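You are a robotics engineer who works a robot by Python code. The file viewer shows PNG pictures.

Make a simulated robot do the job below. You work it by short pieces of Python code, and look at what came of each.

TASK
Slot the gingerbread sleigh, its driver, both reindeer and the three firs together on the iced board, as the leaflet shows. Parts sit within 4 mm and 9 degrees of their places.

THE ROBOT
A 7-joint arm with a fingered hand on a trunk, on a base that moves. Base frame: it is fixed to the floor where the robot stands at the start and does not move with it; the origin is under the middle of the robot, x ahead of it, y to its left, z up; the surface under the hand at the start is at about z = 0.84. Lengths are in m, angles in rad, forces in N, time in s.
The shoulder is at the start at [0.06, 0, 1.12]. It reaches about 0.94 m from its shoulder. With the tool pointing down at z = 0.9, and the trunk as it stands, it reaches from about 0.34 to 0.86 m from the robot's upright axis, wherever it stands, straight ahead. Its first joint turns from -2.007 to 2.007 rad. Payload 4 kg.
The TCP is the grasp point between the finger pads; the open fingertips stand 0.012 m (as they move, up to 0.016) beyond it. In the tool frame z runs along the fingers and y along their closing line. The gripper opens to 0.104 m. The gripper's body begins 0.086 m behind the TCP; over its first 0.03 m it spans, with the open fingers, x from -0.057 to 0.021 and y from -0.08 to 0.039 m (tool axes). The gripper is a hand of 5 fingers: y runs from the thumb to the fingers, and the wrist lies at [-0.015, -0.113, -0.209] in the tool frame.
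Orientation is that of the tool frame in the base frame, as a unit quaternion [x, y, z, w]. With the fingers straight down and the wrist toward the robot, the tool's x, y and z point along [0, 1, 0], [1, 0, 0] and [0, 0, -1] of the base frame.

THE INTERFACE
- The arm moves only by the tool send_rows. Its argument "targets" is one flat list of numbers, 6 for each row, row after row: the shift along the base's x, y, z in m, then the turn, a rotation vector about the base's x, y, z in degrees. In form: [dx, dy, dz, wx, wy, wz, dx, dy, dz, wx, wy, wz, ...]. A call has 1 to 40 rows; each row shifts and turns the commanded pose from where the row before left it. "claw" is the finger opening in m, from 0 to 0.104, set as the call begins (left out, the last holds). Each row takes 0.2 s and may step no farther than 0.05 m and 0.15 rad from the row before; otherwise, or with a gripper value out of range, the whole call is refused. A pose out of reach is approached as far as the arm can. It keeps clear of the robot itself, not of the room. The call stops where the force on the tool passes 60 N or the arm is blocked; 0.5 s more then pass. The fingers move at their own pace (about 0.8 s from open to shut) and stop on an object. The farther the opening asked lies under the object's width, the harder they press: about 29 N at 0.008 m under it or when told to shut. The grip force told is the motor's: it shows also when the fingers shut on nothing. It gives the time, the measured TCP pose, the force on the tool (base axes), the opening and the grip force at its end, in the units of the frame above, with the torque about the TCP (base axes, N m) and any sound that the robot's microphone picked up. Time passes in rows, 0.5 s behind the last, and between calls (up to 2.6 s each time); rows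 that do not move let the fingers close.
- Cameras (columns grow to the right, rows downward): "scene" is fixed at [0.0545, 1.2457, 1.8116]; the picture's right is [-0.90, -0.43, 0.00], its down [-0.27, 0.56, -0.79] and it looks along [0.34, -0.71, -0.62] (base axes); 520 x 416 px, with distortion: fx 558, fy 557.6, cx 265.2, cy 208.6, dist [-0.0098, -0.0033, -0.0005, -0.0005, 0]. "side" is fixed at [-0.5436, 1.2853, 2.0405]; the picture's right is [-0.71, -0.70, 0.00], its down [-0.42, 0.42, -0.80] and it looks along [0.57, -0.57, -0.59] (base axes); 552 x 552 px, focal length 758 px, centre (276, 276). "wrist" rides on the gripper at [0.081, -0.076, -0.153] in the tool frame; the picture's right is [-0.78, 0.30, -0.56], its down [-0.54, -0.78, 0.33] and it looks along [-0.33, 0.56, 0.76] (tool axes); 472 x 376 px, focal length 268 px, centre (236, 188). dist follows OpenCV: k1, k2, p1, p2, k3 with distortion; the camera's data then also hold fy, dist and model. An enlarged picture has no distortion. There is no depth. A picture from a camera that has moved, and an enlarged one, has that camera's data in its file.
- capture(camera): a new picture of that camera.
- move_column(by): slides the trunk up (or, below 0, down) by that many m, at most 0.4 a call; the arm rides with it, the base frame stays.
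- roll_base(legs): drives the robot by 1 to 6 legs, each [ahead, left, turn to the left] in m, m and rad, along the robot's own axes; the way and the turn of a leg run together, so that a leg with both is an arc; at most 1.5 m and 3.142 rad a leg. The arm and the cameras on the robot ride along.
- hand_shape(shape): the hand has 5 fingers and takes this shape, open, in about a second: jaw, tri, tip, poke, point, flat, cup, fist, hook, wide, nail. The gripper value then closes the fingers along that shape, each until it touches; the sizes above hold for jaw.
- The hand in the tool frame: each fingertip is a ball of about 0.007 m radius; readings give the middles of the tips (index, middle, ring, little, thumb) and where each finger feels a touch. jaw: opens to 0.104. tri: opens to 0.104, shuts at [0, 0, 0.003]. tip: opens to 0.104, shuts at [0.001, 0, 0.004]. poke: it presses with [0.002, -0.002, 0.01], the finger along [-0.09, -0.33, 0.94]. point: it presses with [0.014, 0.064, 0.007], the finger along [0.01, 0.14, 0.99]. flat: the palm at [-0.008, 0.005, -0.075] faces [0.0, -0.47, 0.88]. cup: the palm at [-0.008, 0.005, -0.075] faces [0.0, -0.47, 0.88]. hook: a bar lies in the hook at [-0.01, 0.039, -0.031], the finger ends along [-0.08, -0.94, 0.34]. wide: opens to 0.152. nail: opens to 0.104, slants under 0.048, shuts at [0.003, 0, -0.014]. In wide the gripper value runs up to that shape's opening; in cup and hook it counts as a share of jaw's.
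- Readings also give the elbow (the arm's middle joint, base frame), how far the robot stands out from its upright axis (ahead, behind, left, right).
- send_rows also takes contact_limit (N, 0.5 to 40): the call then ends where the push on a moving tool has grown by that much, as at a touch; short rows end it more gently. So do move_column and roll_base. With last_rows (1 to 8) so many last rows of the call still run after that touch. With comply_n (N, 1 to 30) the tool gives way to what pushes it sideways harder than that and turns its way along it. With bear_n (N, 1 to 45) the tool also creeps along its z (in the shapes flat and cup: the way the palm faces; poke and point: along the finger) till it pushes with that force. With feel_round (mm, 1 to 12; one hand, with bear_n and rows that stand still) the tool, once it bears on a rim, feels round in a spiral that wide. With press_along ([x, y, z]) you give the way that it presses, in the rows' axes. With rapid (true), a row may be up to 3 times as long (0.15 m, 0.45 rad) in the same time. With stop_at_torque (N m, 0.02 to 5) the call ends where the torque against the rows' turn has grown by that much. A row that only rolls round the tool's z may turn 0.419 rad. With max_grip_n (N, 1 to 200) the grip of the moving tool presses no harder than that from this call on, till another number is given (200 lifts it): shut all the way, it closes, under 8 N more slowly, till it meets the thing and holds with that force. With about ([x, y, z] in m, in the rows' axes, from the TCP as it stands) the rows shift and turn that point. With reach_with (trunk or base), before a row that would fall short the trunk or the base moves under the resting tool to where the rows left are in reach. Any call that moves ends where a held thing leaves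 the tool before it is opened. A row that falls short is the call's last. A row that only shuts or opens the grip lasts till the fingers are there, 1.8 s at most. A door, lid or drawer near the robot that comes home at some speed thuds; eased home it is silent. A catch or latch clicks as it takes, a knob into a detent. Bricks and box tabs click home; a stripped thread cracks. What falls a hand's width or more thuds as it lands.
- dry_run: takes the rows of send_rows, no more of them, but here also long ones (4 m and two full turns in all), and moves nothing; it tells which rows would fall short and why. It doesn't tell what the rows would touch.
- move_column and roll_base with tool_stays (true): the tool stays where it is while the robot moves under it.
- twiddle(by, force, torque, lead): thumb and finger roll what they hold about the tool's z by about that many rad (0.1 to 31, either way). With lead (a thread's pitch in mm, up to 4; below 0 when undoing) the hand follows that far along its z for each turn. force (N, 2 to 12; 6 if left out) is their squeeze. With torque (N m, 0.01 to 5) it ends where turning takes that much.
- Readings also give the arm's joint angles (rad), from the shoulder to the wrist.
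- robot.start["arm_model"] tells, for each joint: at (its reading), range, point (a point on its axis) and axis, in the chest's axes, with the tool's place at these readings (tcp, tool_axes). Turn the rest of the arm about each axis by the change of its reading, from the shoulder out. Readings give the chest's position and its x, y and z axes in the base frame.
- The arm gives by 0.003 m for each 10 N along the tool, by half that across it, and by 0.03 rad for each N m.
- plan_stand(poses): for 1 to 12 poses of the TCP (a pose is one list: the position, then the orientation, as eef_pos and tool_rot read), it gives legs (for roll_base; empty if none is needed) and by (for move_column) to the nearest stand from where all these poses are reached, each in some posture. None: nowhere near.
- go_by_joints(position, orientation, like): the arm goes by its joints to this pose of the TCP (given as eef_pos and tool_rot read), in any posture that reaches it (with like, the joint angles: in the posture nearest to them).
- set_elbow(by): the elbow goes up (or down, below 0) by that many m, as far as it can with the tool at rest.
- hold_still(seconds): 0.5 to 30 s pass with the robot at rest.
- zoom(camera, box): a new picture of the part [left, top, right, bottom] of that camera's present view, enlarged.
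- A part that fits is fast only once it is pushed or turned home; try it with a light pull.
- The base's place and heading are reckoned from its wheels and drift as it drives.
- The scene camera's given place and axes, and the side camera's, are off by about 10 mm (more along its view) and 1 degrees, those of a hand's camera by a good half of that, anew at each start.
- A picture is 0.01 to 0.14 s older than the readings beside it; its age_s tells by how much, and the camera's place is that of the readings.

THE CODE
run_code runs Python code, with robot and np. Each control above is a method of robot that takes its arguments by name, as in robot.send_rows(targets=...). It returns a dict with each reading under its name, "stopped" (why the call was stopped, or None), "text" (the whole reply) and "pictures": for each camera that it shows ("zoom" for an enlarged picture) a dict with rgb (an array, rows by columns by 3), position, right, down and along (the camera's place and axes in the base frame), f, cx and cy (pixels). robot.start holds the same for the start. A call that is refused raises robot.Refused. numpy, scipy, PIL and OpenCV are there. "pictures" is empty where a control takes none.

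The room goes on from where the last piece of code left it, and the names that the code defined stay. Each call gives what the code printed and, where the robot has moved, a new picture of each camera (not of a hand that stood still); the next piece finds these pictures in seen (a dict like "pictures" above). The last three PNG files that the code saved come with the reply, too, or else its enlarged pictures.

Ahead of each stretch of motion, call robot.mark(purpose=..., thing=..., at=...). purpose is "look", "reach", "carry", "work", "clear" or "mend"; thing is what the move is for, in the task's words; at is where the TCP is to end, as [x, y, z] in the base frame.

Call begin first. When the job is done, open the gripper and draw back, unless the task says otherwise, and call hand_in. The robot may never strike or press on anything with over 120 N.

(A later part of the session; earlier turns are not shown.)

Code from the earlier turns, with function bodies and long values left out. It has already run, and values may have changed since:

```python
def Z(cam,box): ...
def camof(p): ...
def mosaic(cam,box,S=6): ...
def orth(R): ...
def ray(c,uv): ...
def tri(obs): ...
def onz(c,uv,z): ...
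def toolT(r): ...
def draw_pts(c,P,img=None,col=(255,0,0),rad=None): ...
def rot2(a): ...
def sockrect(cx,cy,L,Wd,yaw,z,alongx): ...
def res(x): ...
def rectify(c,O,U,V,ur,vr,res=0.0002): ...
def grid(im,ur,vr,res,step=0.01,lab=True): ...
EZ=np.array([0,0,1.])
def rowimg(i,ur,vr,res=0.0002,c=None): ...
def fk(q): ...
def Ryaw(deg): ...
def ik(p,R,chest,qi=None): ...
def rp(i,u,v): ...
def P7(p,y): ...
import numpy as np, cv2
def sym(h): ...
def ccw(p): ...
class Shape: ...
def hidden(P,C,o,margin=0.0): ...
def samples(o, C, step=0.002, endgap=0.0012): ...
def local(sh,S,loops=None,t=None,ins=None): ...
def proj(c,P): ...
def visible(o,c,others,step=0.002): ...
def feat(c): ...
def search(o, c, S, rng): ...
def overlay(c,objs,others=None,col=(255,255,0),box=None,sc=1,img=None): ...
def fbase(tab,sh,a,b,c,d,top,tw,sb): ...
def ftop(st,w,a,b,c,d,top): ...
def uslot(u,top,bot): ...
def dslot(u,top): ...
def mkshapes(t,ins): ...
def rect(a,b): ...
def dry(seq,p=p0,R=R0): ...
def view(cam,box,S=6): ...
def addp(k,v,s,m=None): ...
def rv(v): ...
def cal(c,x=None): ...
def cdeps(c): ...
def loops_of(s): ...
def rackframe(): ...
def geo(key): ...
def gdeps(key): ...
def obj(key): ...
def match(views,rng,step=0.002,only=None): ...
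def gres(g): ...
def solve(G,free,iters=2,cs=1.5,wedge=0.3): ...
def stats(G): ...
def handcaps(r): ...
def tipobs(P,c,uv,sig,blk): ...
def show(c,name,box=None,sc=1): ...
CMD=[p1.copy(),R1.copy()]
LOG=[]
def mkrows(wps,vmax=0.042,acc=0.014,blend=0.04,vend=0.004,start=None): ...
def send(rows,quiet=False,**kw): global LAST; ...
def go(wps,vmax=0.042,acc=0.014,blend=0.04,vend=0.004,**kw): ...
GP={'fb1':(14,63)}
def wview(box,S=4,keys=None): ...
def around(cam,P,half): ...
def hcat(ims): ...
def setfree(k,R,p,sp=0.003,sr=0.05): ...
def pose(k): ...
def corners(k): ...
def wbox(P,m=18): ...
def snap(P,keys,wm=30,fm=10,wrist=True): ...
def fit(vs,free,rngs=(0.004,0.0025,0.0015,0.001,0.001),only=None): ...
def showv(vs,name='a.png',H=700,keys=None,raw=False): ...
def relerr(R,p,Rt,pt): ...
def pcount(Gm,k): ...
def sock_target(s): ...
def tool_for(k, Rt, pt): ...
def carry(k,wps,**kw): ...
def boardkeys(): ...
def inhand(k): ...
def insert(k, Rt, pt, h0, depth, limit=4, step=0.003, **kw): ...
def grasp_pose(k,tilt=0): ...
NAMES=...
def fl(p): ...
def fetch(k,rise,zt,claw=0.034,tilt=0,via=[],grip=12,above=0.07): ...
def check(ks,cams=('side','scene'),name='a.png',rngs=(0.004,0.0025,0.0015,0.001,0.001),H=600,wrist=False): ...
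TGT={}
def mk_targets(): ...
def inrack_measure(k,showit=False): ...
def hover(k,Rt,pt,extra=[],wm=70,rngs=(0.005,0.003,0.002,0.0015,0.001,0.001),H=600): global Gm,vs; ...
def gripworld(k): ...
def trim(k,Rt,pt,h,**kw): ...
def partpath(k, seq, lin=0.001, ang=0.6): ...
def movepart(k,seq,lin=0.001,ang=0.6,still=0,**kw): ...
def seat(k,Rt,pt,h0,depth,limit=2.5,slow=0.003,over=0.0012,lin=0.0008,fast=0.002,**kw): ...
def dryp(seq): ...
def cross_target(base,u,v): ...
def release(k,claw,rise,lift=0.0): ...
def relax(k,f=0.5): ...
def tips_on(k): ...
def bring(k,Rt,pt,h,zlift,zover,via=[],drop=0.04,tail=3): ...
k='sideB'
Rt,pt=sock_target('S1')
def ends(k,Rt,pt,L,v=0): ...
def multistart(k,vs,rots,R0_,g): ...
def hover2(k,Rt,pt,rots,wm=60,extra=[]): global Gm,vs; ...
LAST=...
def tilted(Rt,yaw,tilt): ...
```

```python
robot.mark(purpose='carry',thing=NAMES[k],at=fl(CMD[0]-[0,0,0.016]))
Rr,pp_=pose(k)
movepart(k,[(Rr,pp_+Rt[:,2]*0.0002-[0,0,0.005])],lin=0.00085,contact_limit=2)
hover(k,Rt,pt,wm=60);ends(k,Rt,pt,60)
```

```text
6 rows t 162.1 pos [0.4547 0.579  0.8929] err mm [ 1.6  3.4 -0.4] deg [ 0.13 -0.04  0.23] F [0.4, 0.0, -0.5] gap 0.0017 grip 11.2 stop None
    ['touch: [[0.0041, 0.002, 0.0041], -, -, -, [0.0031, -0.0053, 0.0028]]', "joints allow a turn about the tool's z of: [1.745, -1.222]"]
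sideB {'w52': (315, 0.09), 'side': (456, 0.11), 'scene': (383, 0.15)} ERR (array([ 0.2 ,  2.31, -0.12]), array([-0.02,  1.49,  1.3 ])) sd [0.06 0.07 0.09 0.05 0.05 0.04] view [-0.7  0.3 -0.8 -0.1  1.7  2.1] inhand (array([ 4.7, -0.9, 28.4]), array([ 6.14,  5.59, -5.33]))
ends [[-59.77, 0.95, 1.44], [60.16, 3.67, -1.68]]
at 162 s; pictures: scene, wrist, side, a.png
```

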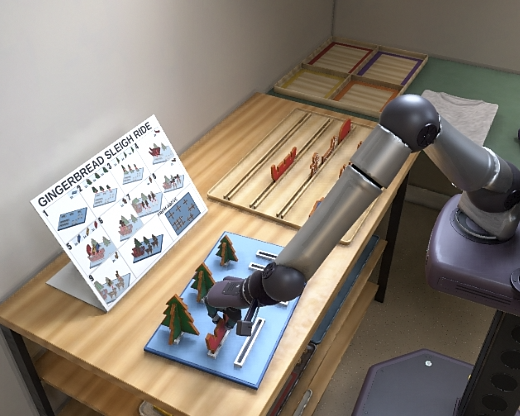

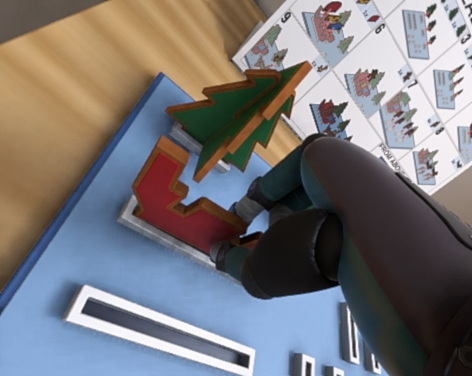

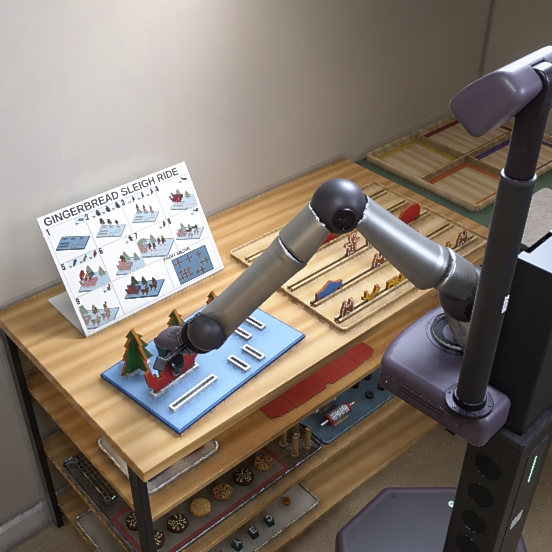

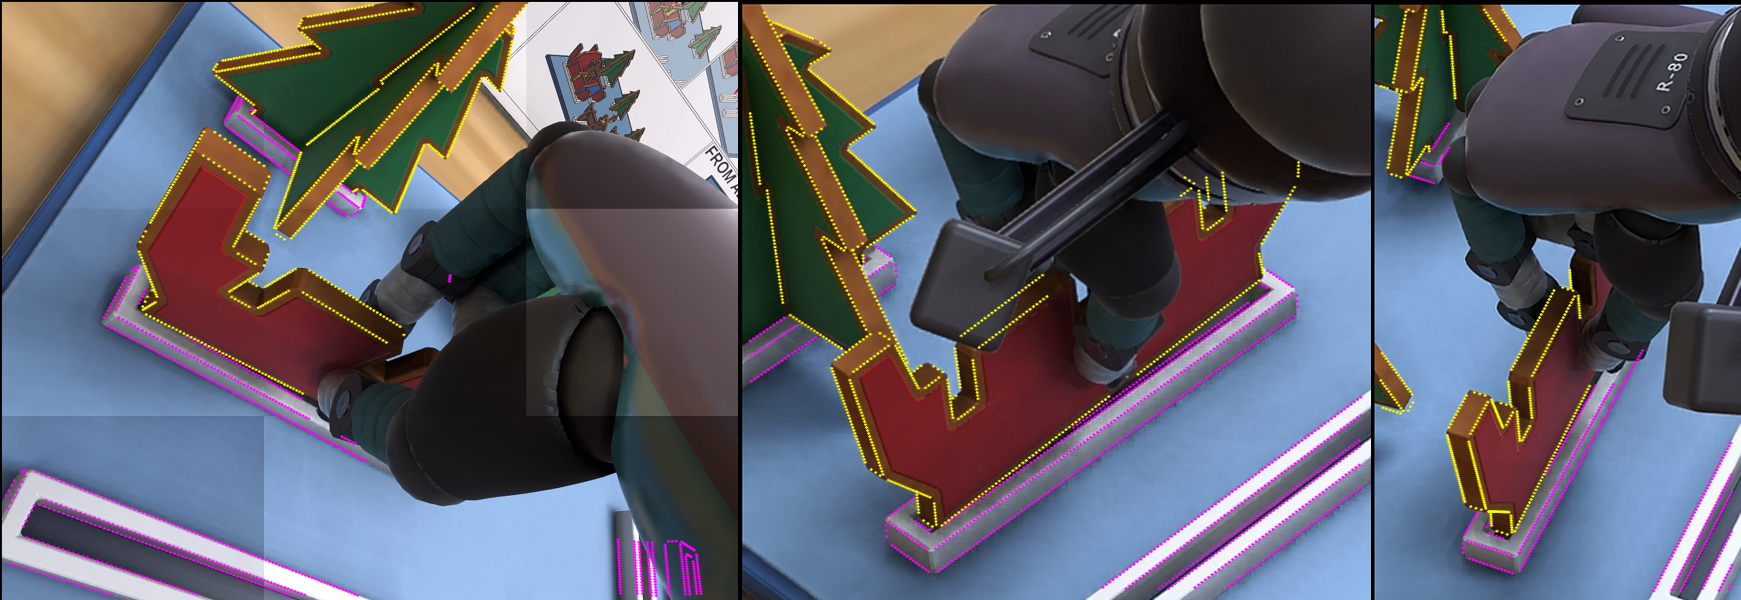

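```python
Rr,pp_=pose(k)
movepart(k,[(tilted(Rt,-1.3,1.3),pp_+Rt[:,0]*0.0012-Rt[:,2]*0.0002)],lin=0.0008,ang=0.45,contact_limit=2)
hover2(k,Rt,pt,[(0,0,0),(0,1.5,0),(0,1.5,2),(0,4,0)]);ends(k,Rt,pt,60);tips_on(k)
```

```text
7 rows t 163.9 pos [0.4559 0.5765 0.8914] err mm [ 2.6  2.  -1.9] deg [ 0.12 -0.17  0.18] F [-0.6, 0.7, 0.1] gap 0.0014 grip 11.0 stop None
    ['touch: [[0.0028, 0.0018, 0.0039], -, -, -, [0.0027, -0.0049, 0.0031]]', "joints allow a turn about the tool's z of: [1.571, -1.222]"]
best (np.int64(944), (0, 1.5, 2)) {'w53': (303, 0.1), 'side': (429, 0.11), 'scene': (372, 0.15)}
ERR (array([3.27, 1.71, 0.47]), array([ 0.03, -1.02,  4.49])) inhand (array([ 2.8, -1.6, 29.2]), array([ 5.89,  2.43, -5.77]))
ends [[-56.53, -2.99, -0.6], [63.08, 6.4, 1.54]]
tips in part frame [[-4.1 23.9 -7.7]
 [-4.3 23.9  8.7]] [0.0044, 0.0059, 0.0041] [0.0029, -0.0104, 0.0024] ['touch: [[0.0028, 0.0018, 0.0039], -, -, -, [0.0027, -0.0049, 0.0031]]']
touch [[-2.9 23.7 -3.5]
 [-3.5 23.8  3.2]]
at 164 s; pictures: scene, wrist, side, a.png
```

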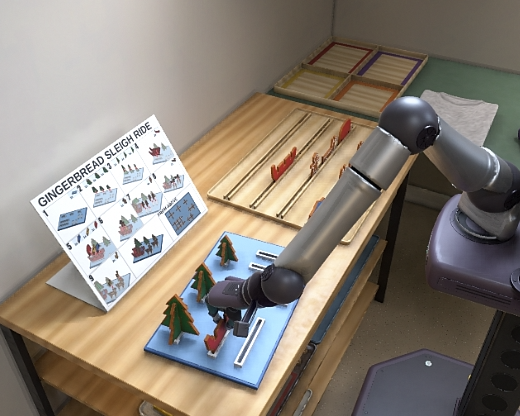

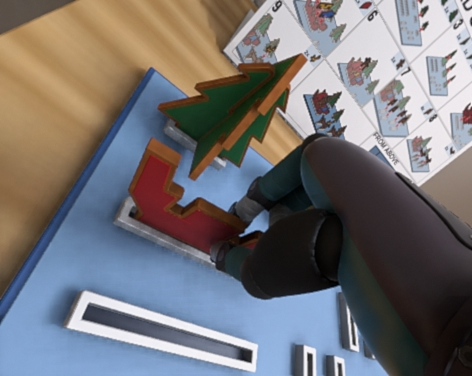

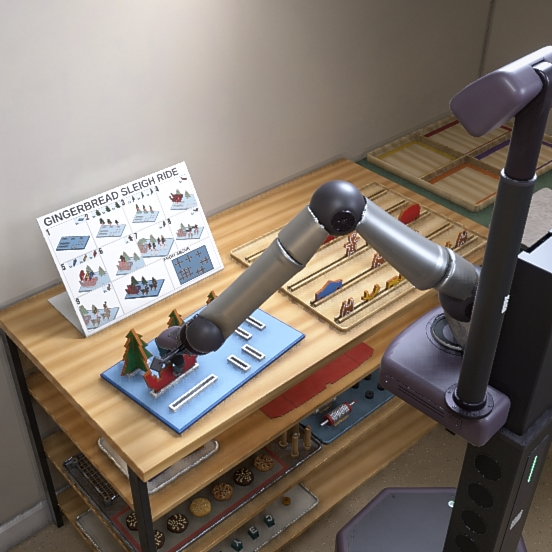

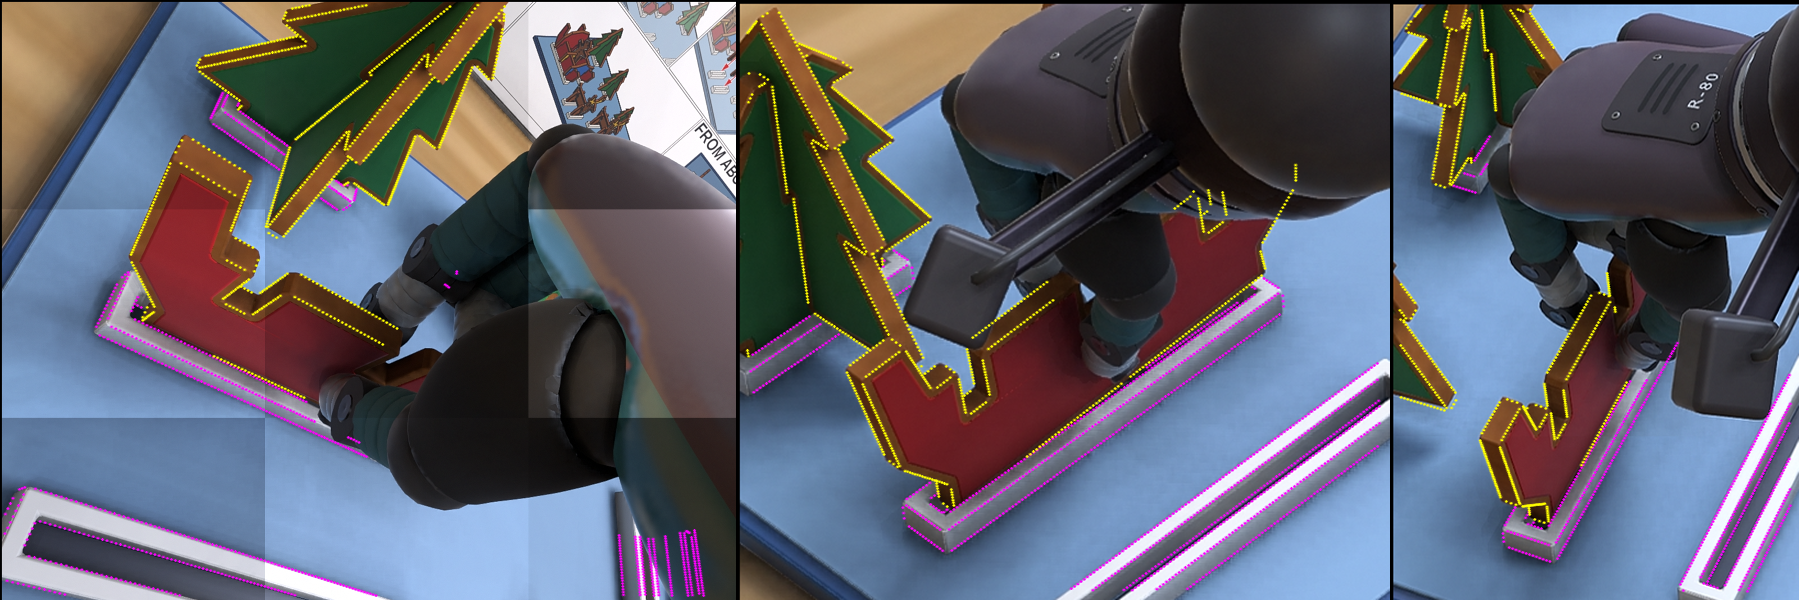

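```python
Rr,pp_=pose(k);g_=gripworld(k);D=rv([0,0,np.radians(-1.5)]);setfree(k,D@Rr,g_+D@(pp_-g_))
NB=-0.00015
c_=pt+Rt[:,2]*NB+Rt[:,0]*0.0003
movepart(k,[(tilted(Rt,0,4.5),c_+[0,0,0.0012]),(tilted(Rt,0,3.5),c_-[0,0,0.001])],lin=0.0008,ang=0.55,contact_limit=2)
hover(k,Rt,pt,wm=60);ends(k,Rt,pt,60)
```

```text
8 rows t 165.9 pos [0.4541 0.5789 0.8902] err mm [ 0.2  2.  -0.4] deg [-0.03  0.02  0.3 ] F [-0.7, -0.3, -0.6] gap 0.0014 grip 10.9 stop None
    ['touch: [[0.0045, 0.0021, 0.0043], -, -, -, [0.0026, -0.0051, 0.003]]', "joints allow a turn about the tool's z of: [1.745, -0.873]"]
sideB {'w54': (269, 0.1), 'side': (394, 0.11), 'scene': (343, 0.15)} ERR (array([ 0.47, -0.15, -0.41]), array([0.3 , 0.79, 3.95])) sd [0.07 0.07 0.1  0.06 0.07 0.04] view [-0.8  0.5 -1.3  0.9  0.7  0. ] inhand (array([ 2.6, -1.3, 28.3]), array([ 5.67,  1.95, -5.07]))
ends [[-59.38, -4.29, 0.41], [60.32, 3.99, -1.22]]
at 166 s; pictures: scene, wrist, side, a.png
```

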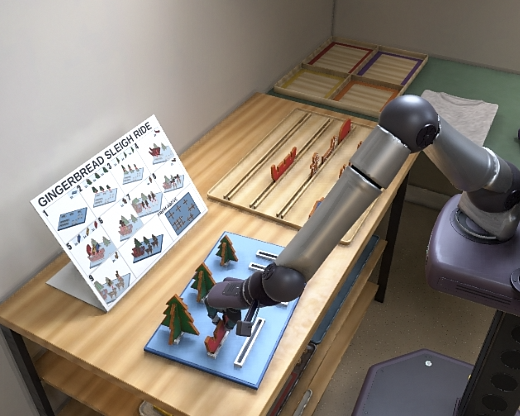

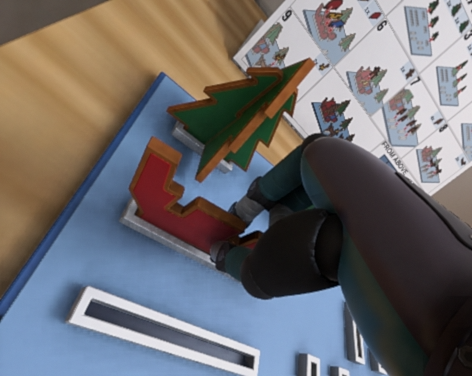

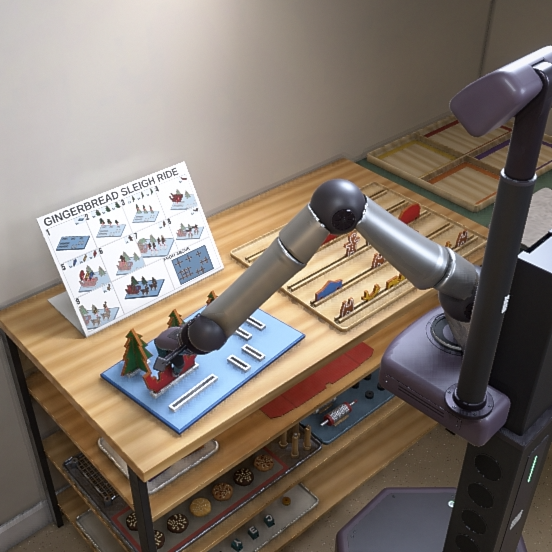

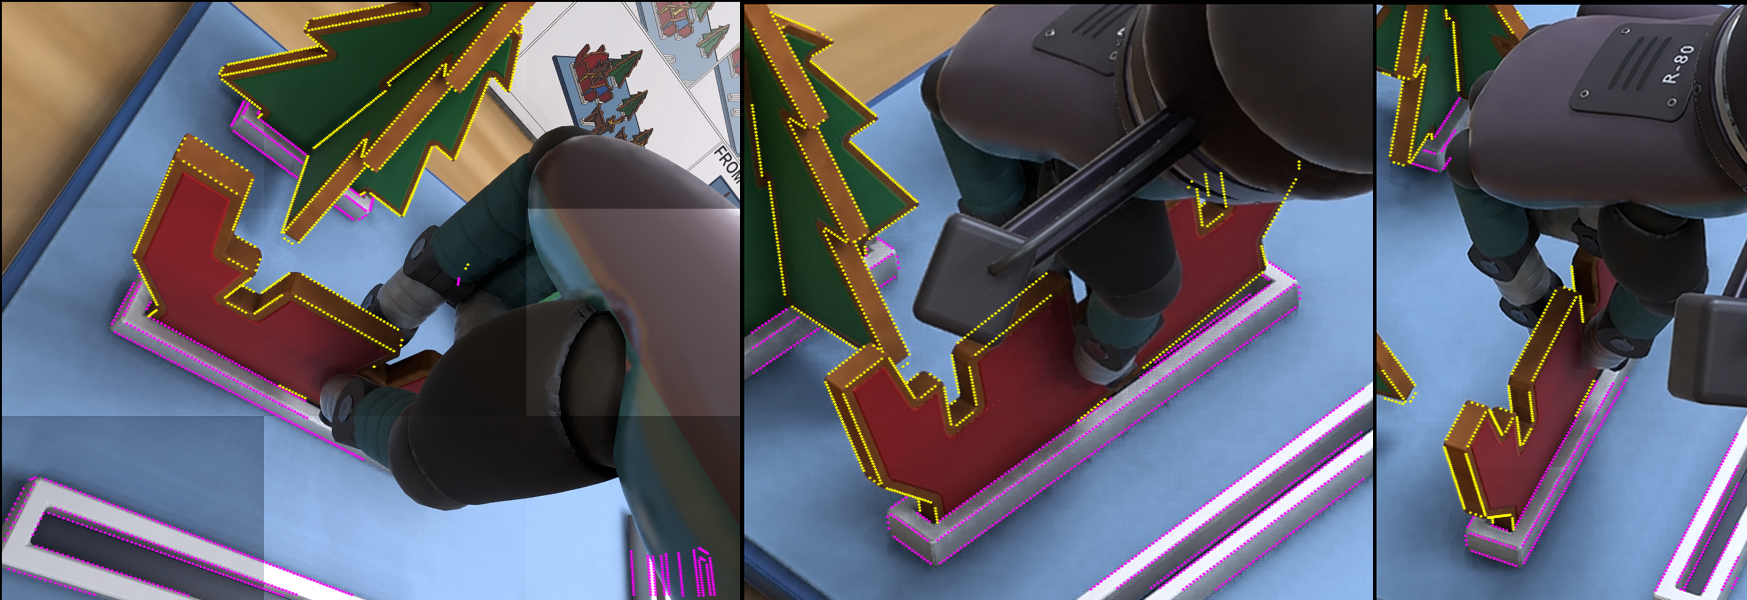

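```python
Rr,pp_=pose(k);g_=gripworld(k);D=rv([0,0,np.radians(0.4)]);setfree(k,D@Rr,g_+D@(pp_-g_))
c_=pt+Rt[:,2]*NB+Rt[:,0]*0.0001
movepart(k,[(tilted(Rt,0,3.5),c_-[0,0,0.0015]),(tilted(Rt,0,2.3),c_-[0,0,0.0045]),(Rt,c_-[0,0,0.0085],0.0012),(Rt,c_-[0,0,0.0105],0.0012)],lin=0.0009,ang=0.6,contact_limit=3)
hover(k,*TGT[k],wm=60);ends(k,Rt,pt,60)
```

```text
13 rows t 168.7 pos [0.4568 0.5769 0.8802] err mm [ 2.9  1.5 -0. ] deg [-0.06 -0.06  0.13] F [0.2, -0.3, 1.0] gap 0.0026 grip 11.7 stop None
    ['touch: [[0.0045, 0.0024, 0.0031], -, -, -, [0.003, -0.0054, 0.0033]]', "joints allow a turn about the tool's z of: [1.92, -3.316]"]
sideB {'w55': (243, 0.1), 'side': (341, 0.08), 'scene': (292, 0.14)} ERR (array([-0.33,  0.05, -0.38]), array([-0.07, -0.18,  0.01])) sd [0.09 0.08 0.11 0.07 0.11 0.05] view [-0.4 -0.  -0.2  0.1  1.4 -0.4] inhand (array([ 3. , -1. , 26.8]), array([ 5.71,  1.94, -5.29]))
ends [[-60.33, -8.96, -0.57], [59.67, -8.94, -0.19]]
at 169 s; pictures: scene, wrist, side, a.png
```

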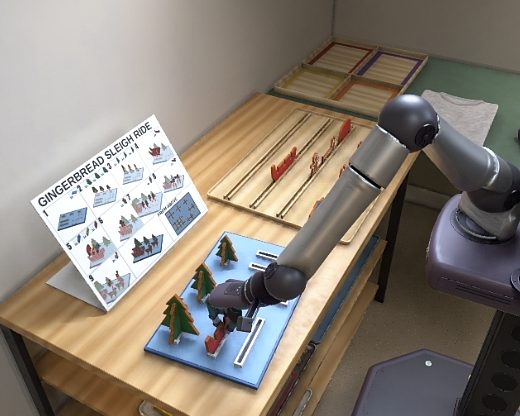

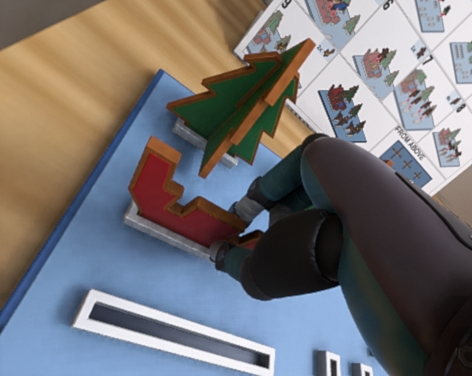

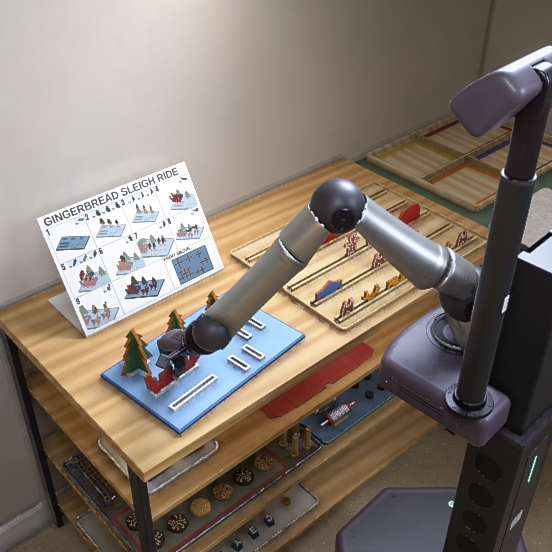

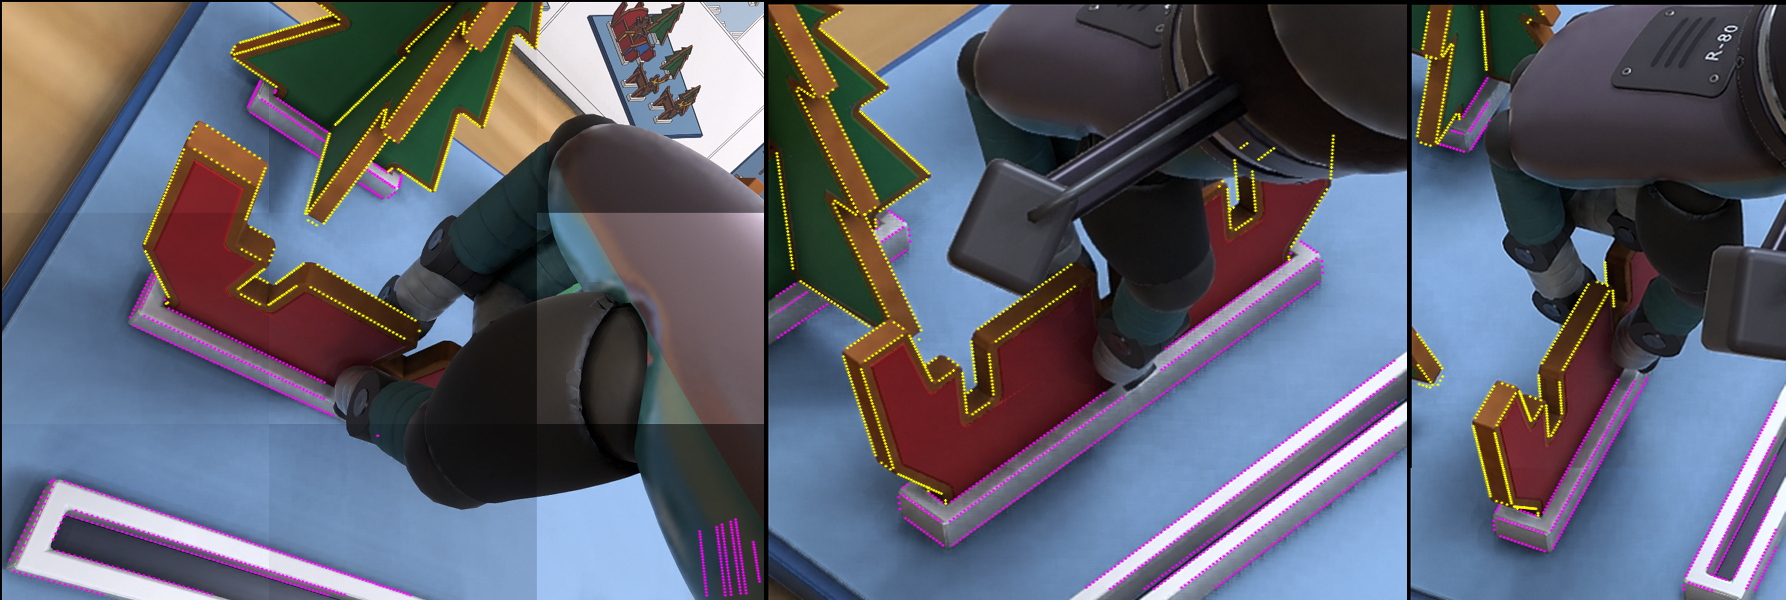

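```python
release('sideB',0.024,0.045)
GRK=np.array([0.0,-0.001,0.003])
k='sideA';fetch(k,0.05,0.99,claw=0.028,grip=11,above=0.06)
inrack_measure(k,True);tips_on(k);check(['sideB','ft1','ft2']);
```

```text
1 rows t 170.2 pos [0.4558 0.5766 0.8797] err mm [ 1.9  1.2 -0.5] deg [-0.22 -0.06 -0.04] F [-0.1, -0.6, 0.1] gap 0.0238 grip 0.0 stop None
    ['mean force: [0.02, 0.15, 0.44]', 'touch: [-, [-0.0098, 0.0026, -0.0235], -, -, -]', "joints allow a turn about the tool's z of: [1.92, -3.316]"]
23 rows t 175.3 pos [ 0.5865 -0.0453  0.8721] err mm [ 2.2 -0.6  0.5] deg [-0.03  0.08  0.3 ] F [0.5, -0.2, 3.0] gap 0.0274 grip 0.0 stop None
    ['touch: [-, [-0.0106, 0.0027, -0.0242], -, -, -]', "joints allow a turn about the tool's z of: [2.967, 0.0]"]
1 rows t 177.8 pos [ 0.5862 -0.0457  0.8716] err mm [ 1.9 -1.  -0. ] deg [0.06 0.16 0.22] F [-1.2, -0.1, 0.8] gap 0.001 grip 10.9 stop None
    ['mean force: [-0.4, -0.08, 1.5]', 'touch: [[0.007, 0.0002, 0.0041], -, -, -, [0.0026, -0.0062, 0.0035]]', "joints allow a turn about the tool's z of: [2.793, 0.0]"]
at rack {'w56': (280, 0.07), 'side': (419, 0.12), 'scene': (281, 0.12)} (array([-2.25,  0.12, -0.62]), array([-1.09,  0.08, -0.08])) (array([ 0.2, -2.2, 27.4]), array([ 5.35,  0.05, -4.4 ]))
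tips in part frame [[-5.9 23.9 -7. ]
 [-1.6 24.2  9.7]] [0.0074, 0.0046, 0.004] [0.0019, -0.0117, 0.0022] ['touch: [[0.007, 0.0002, 0.0041], -, -, -, [0.0026, -0.0062, 0.0035]]']
touch [[-5.8 23.4 -2.6]
 [-1.9 23.4  4.1]]
sideB {'side': (580, 0.07), 'scene': (508, 0.1)} (array([-0.08, -0.15, -0.41]), array([ 0.15, -0.07, -0.01]))
ft1 {'side': (394, 0.11), 'scene': (531, 0.11)} (array([0.7 , 0.13, 0.05]), array([0.04, 1.59, 0.  ]))
ft2 {'side': (322, 0.09), 'scene': (426, 0.08)} (array([-0.16, -0.05,  0.17]), array([-0.09, -0.19,  0.05]))
at 178 s; pictures: scene, wrist, side, b.png, a.png
```

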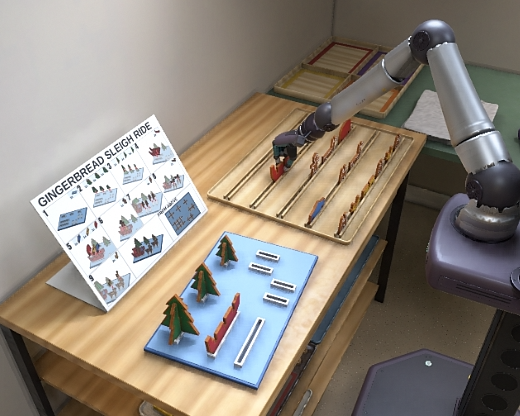

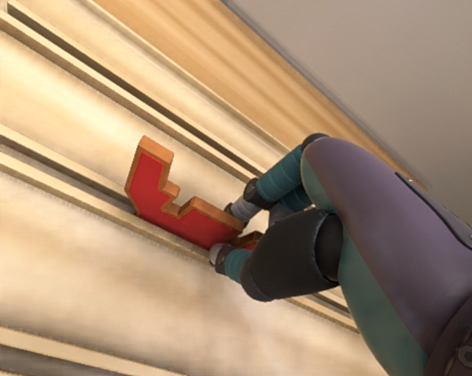

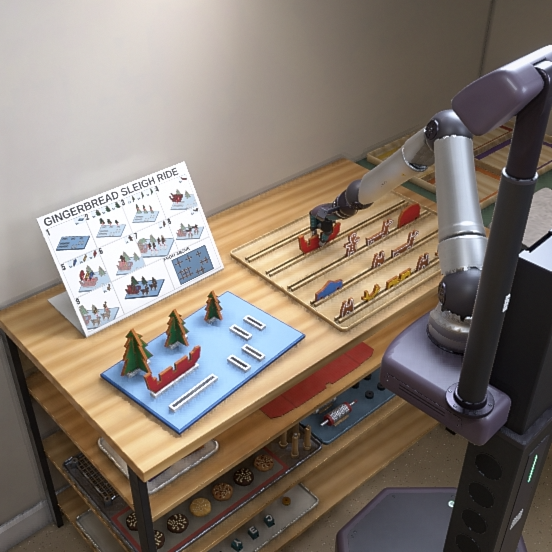

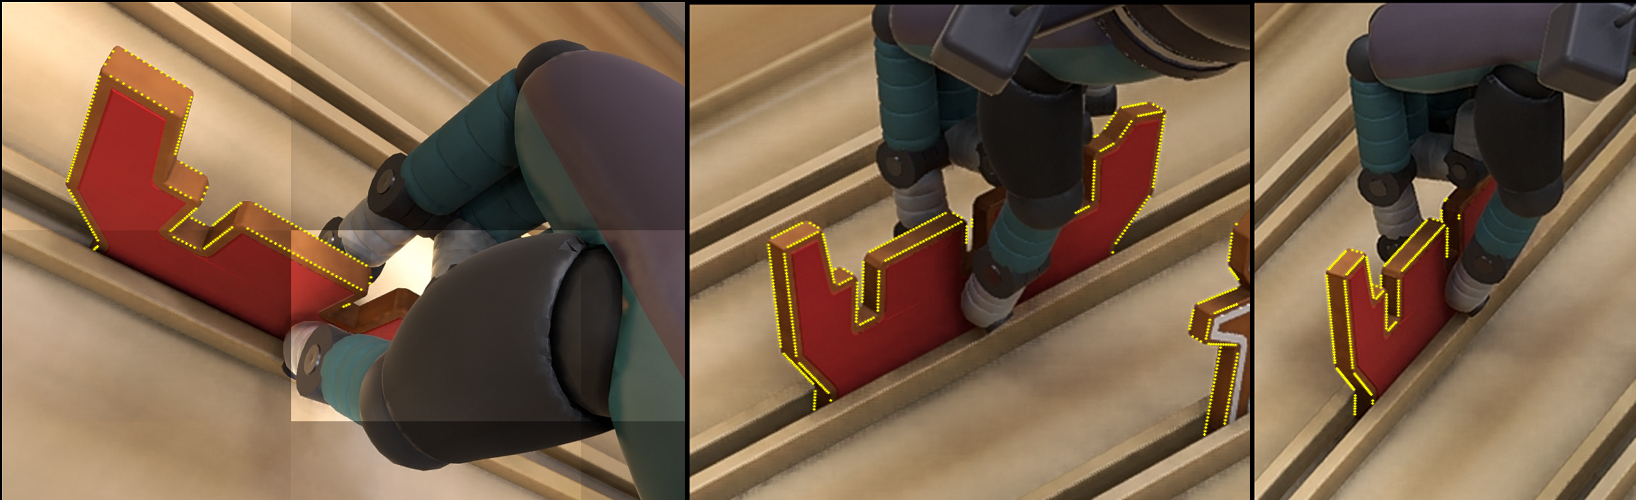

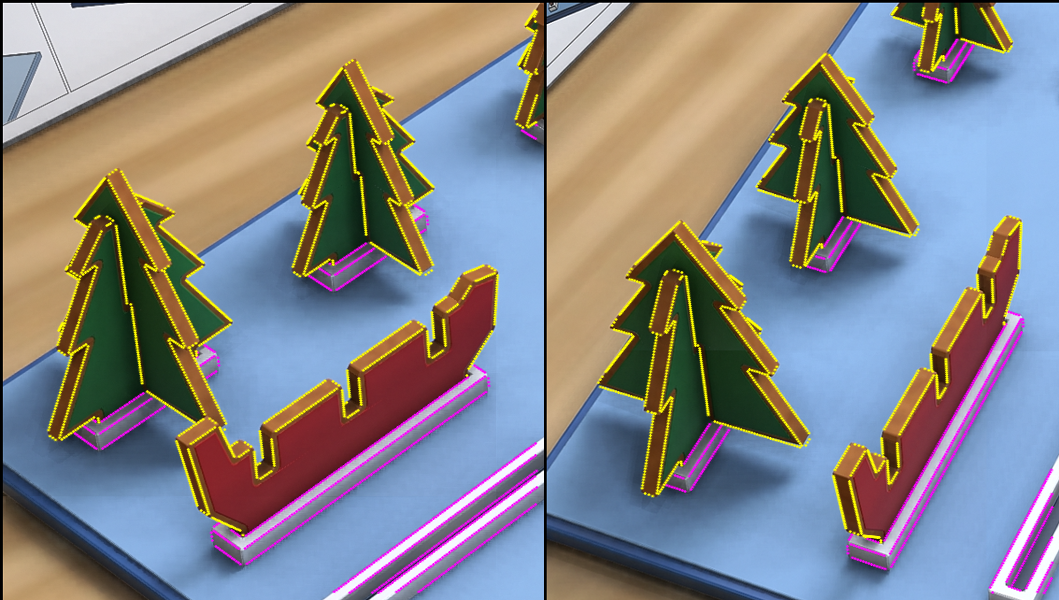

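```python
O_,A_,B_=rackframe();GP['sideA']=(-15,33)
d=B_*(-0.011)+EZ*0.009-A_*0.001
robot.mark(purpose='mend',thing=NAMES[k],at=fl(CMD[0]+d))
send([[0,0,0.002,0,0,0]]*2+[np.r_[(d-EZ*0.004)/3,0,0,0]]*0,claw=0.022)
send([np.r_[(d-EZ*0.004)/3,0,0,0]]*3);print(LAST['fingertips'])
send([[0]*6],claw=0.0,max_grip_n=11)
setfree(k,*pose(k));inrack_measure(k,True);tips_on(k)
```

```text
2 rows t 178.8 pos [ 0.588  -0.0438  0.875 ] err mm [ 3.7  0.9 -0.6] deg [ 0.04 -0.    0.3 ] F [0.3, 0.2, -0.2] gap 0.0219 grip 0.1 stop None
    ["joints allow a turn about the tool's z of: [0.0, 0.0]"]
3 rows t 180.1 pos [ 0.5868 -0.0334  0.8798] err mm [ 2.8  0.3 -0.8] deg [ 0.04 -0.    0.3 ] F [0.2, 0.4, 0.0] gap 0.0196 grip 0.0 stop None
    ["joints allow a turn about the tool's z of: [2.967, 0.0]"]
[[0.0004, 0.018, 0.0038], [-0.0087, -0.004, -0.0486], [-0.0253, -0.0072, -0.0561], [-0.0359, -0.008, -0.0623], [-0.0001, -0.0185, 0.0037]]
1 rows t 181.7 pos [ 0.5871 -0.0329  0.8798] err mm [ 3.1  0.8 -0.8] deg [ 0.04 -0.    0.3 ] F [-1.7, -0.4, -0.1] gap 0.0023 grip 11.1 stop None
    ['mean force: [-0.51, -0.13, 0.03]', 'touch: [[0.0026, 0.0018, 0.0031], -, -, -, [0.0006, -0.0048, 0.0048]]', "joints allow a turn about the tool's z of: [2.967, 0.0]"]
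at rack {'w57': (259, 0.07), 'side': (436, 0.1), 'scene': (280, 0.1)} (array([-3.65,  0.99,  0.06]), array([-5.36,  0.  , -0.66])) (array([-9.3, -1.8, 35.5]), array([ 9.64,  0.46, -4.3 ]))
tips in part frame [[-13.   32.3  -7.3]
 [-11.6  29.8   9.6]] [0.0029, 0.007, 0.0036] [0.0003, -0.0099, 0.0033] ['touch: [[0.0026, 0.0018, 0.0031], -, -, -, [0.0006, -0.0048, 0.0048]]']
touch [[-13.1  32.   -2.1]
 [-11.5  29.2   4.3]]
at 182 s; pictures: scene, wrist, side, b.png
```

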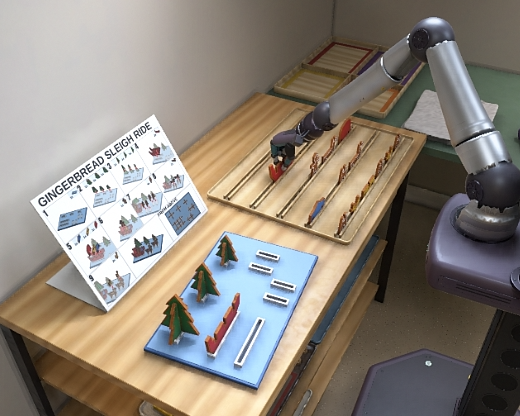

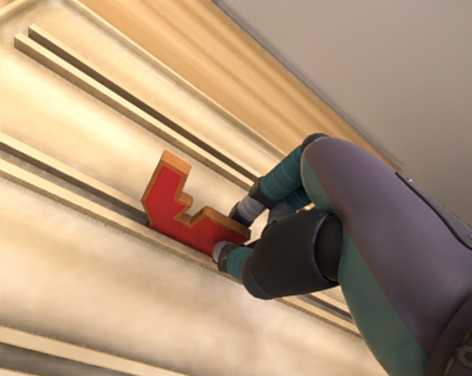

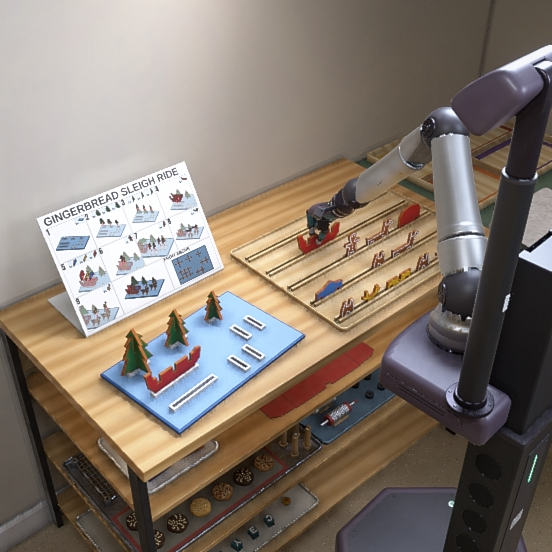

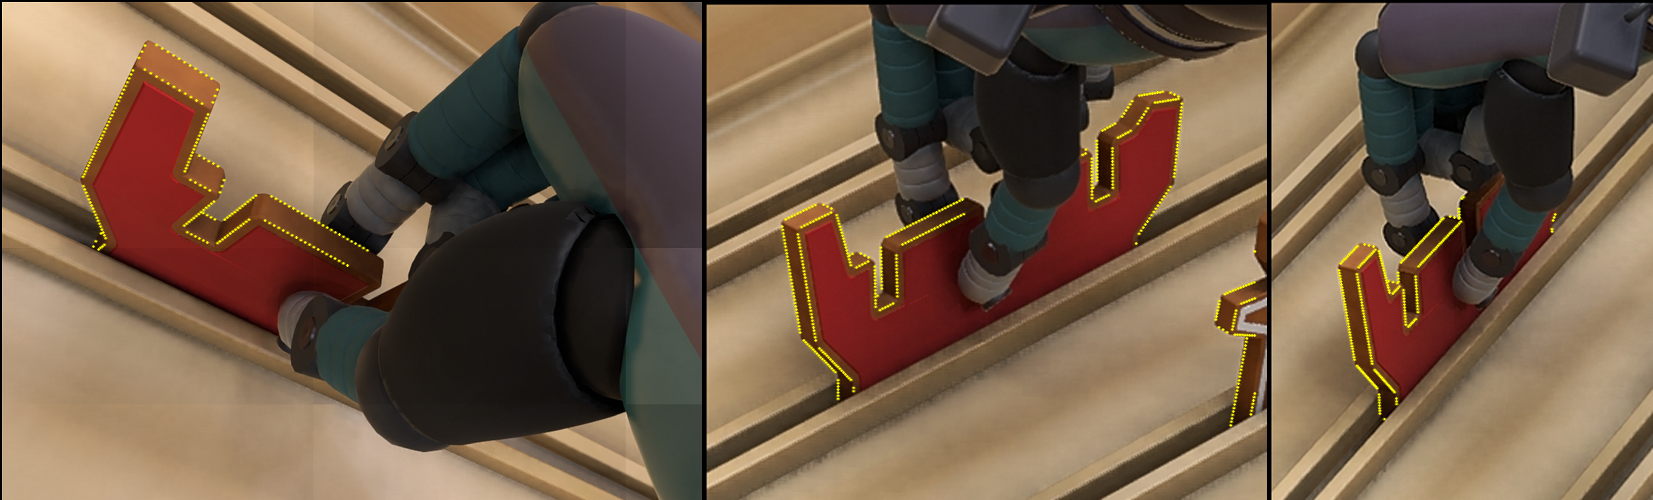

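```python
def eoff(n=14):
    E=[]
    for c,R,t in LOG[-n:]:
        if 'stopped in' in t: E=[];continue
        E.append(np.array(eval(t.split('eef_pos: ')[1].split('\n')[0]))-c)
    return np.mean(E,0) if E else np.zeros(3)
print(eoff());GP['sideA']=(-12.5,31);EB=eoff()
relax(k,0.4)
Rt,pt=sock_target('S2')
bring(k,tilted(Rt,0,4.5),pt+Rt[:,0]*0.0015,0.0115,0.085,0.04,via=[(np.array([0.42,0.27,0.965]),CMD[1],0.12)])
hover2(k,Rt,pt,[(0,0,0),(0,4,0),(0,-4,0),(0,8,0)]);ends(k,Rt,pt,60);tips_on(k);print(LAST['joint angles'],LAST['elbow'])
```

```text
[ 0.0022  0.0015 -0.0006]
24 rows t 187.9 pos [0.3948 0.5852 0.9077] err mm [ 2.6  1.1 -0.5] deg [0.02 0.12 0.11] F [-0.7, 0.6, -1.3] gap 0.0027 grip 10.9 stop None
    ['touch: [[0.0016, 0.0031, 0.0036], -, -, -, [0.0024, -0.0042, 0.0032]]', "joints allow a turn about the tool's z of: [5.061, -0.873]"]
best (np.int64(978), (0, -4, 0)) {'w58': (312, 0.05), 'side': (441, 0.06), 'scene': (362, 0.12)}
ERR (array([-0.35, 10.81, -0.38]), array([-0.52, -1.2 ,  2.13])) inhand (array([-7. , -1.3, 36. ]), array([ 8.18,  2.8 , -2.96]))
ends [[-60.29, 8.57, -1.63], [59.6, 13.05, 0.87]]
tips in part frame [[-12.2  32.3  -6.7]
 [-12.9  30.3  10.1]] [0.0029, 0.007, 0.0036] [0.0028, -0.01, 0.0032] ['touch: [[0.0016, 0.0031, 0.0036], -, -, -, [0.0024, -0.0042, 0.0032]]']
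touch [[-11.1  31.8  -2.8]
 [-12.2  31.1   4.4]]
[-1.421, 0.881, -0.538, 1.618, 2.454, -0.515, -1.463] [0.0489, 0.4345, 1.3418]
at 188 s; pictures: scene, wrist, side, a.png
```

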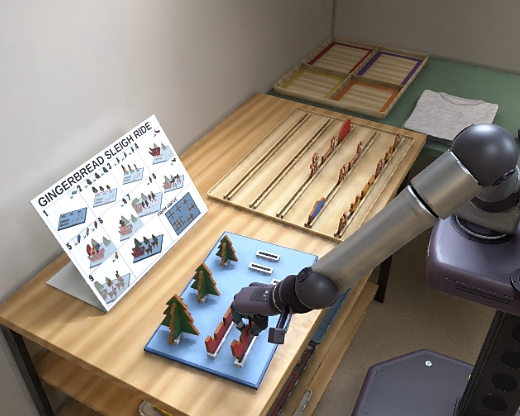

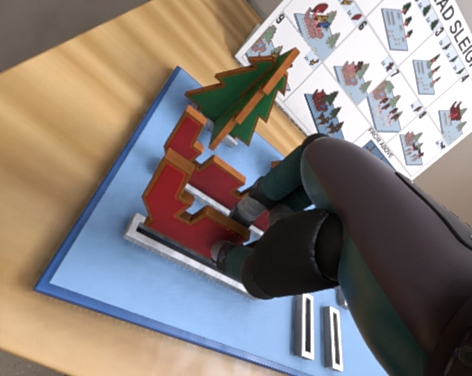

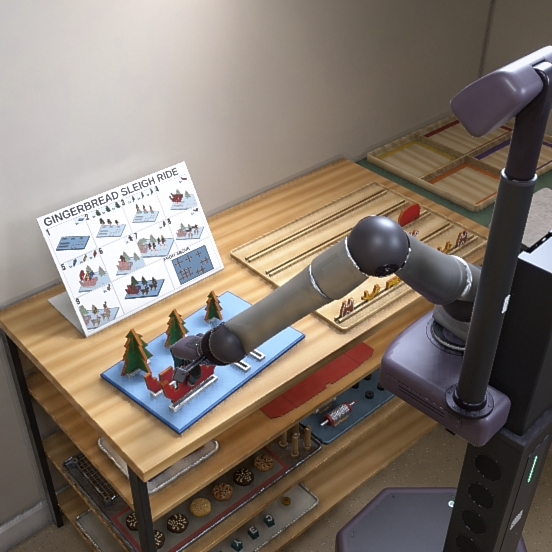

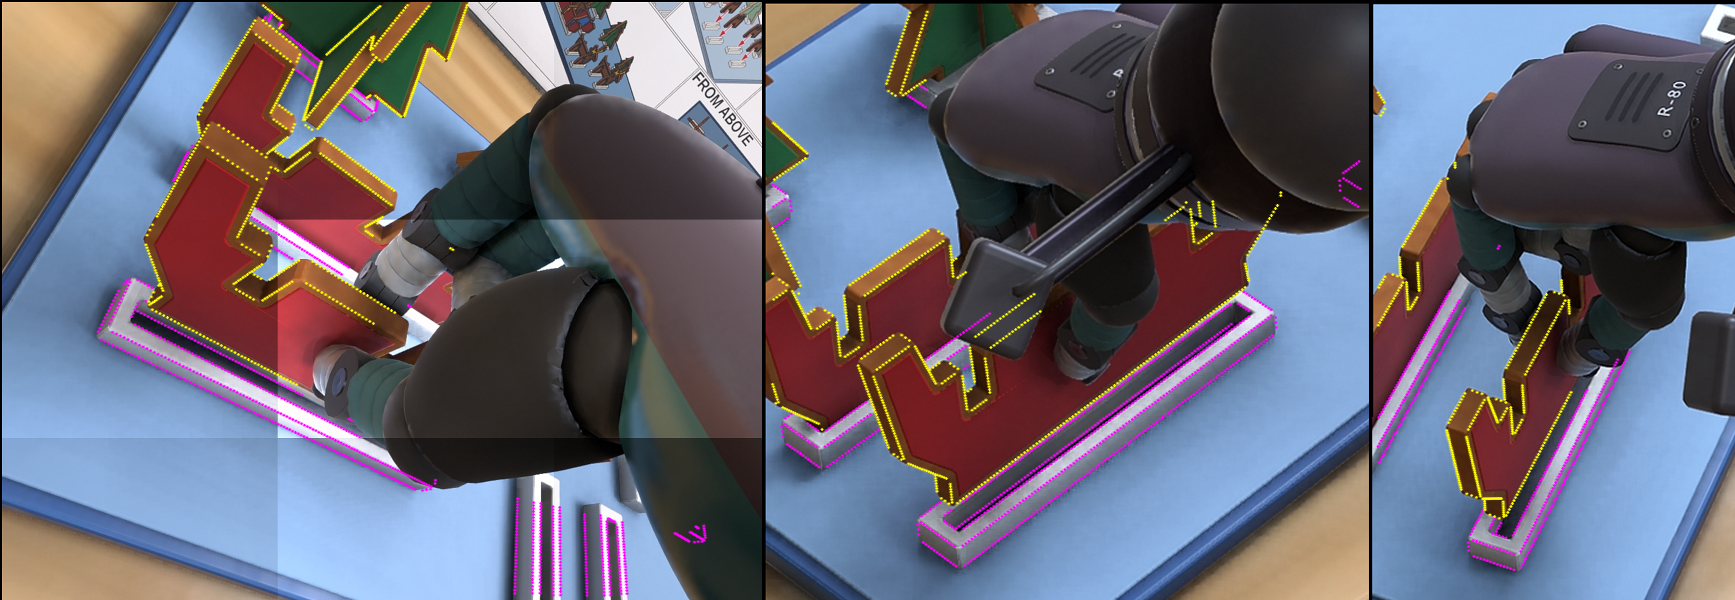

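```python
c_=pt+Rt[:,2]*(-0.0002)+Rt[:,0]*0.002
movepart(k,[(tilted(Rt,0,4),c_+[0,0,0.0068])],lin=0.0009,ang=0.45,still=1)
hover(k,Rt,pt,wm=60);ends(k,Rt,pt,60)
```

```text
7 rows t 189.4 pos [0.3933 0.5837 0.9032] err mm [ 1.7  0.9 -0.7] deg [-0.01  0.1  -0.07] F [0.7, 0.6, -1.0] gap 0.0027 grip 10.6 stop None
    ['touch: [[0.0012, 0.0026, 0.0041], -, -, -, [0.0011, -0.0038, 0.0032]]', "joints allow a turn about the tool's z of: [5.061, -1.396]"]
sideA {'w59': (312, 0.09), 'side': (399, 0.08), 'scene': (351, 0.11)} ERR (array([1.71, 6.8 , 0.44]), array([-0.03, -0.15,  3.96])) sd [0.07 0.07 0.1  0.05 0.06 0.05] view [ 0.3  0.8 -1.   0.1 -0.7 -0.2] inhand (array([-6.7, -1.9, 35.9]), array([ 8.22,  2.84, -2.81]))
ends [[-58.15, 2.66, 0.28], [61.56, 10.94, 0.59]]
at 189 s; pictures: scene, wrist, side, a.png
```

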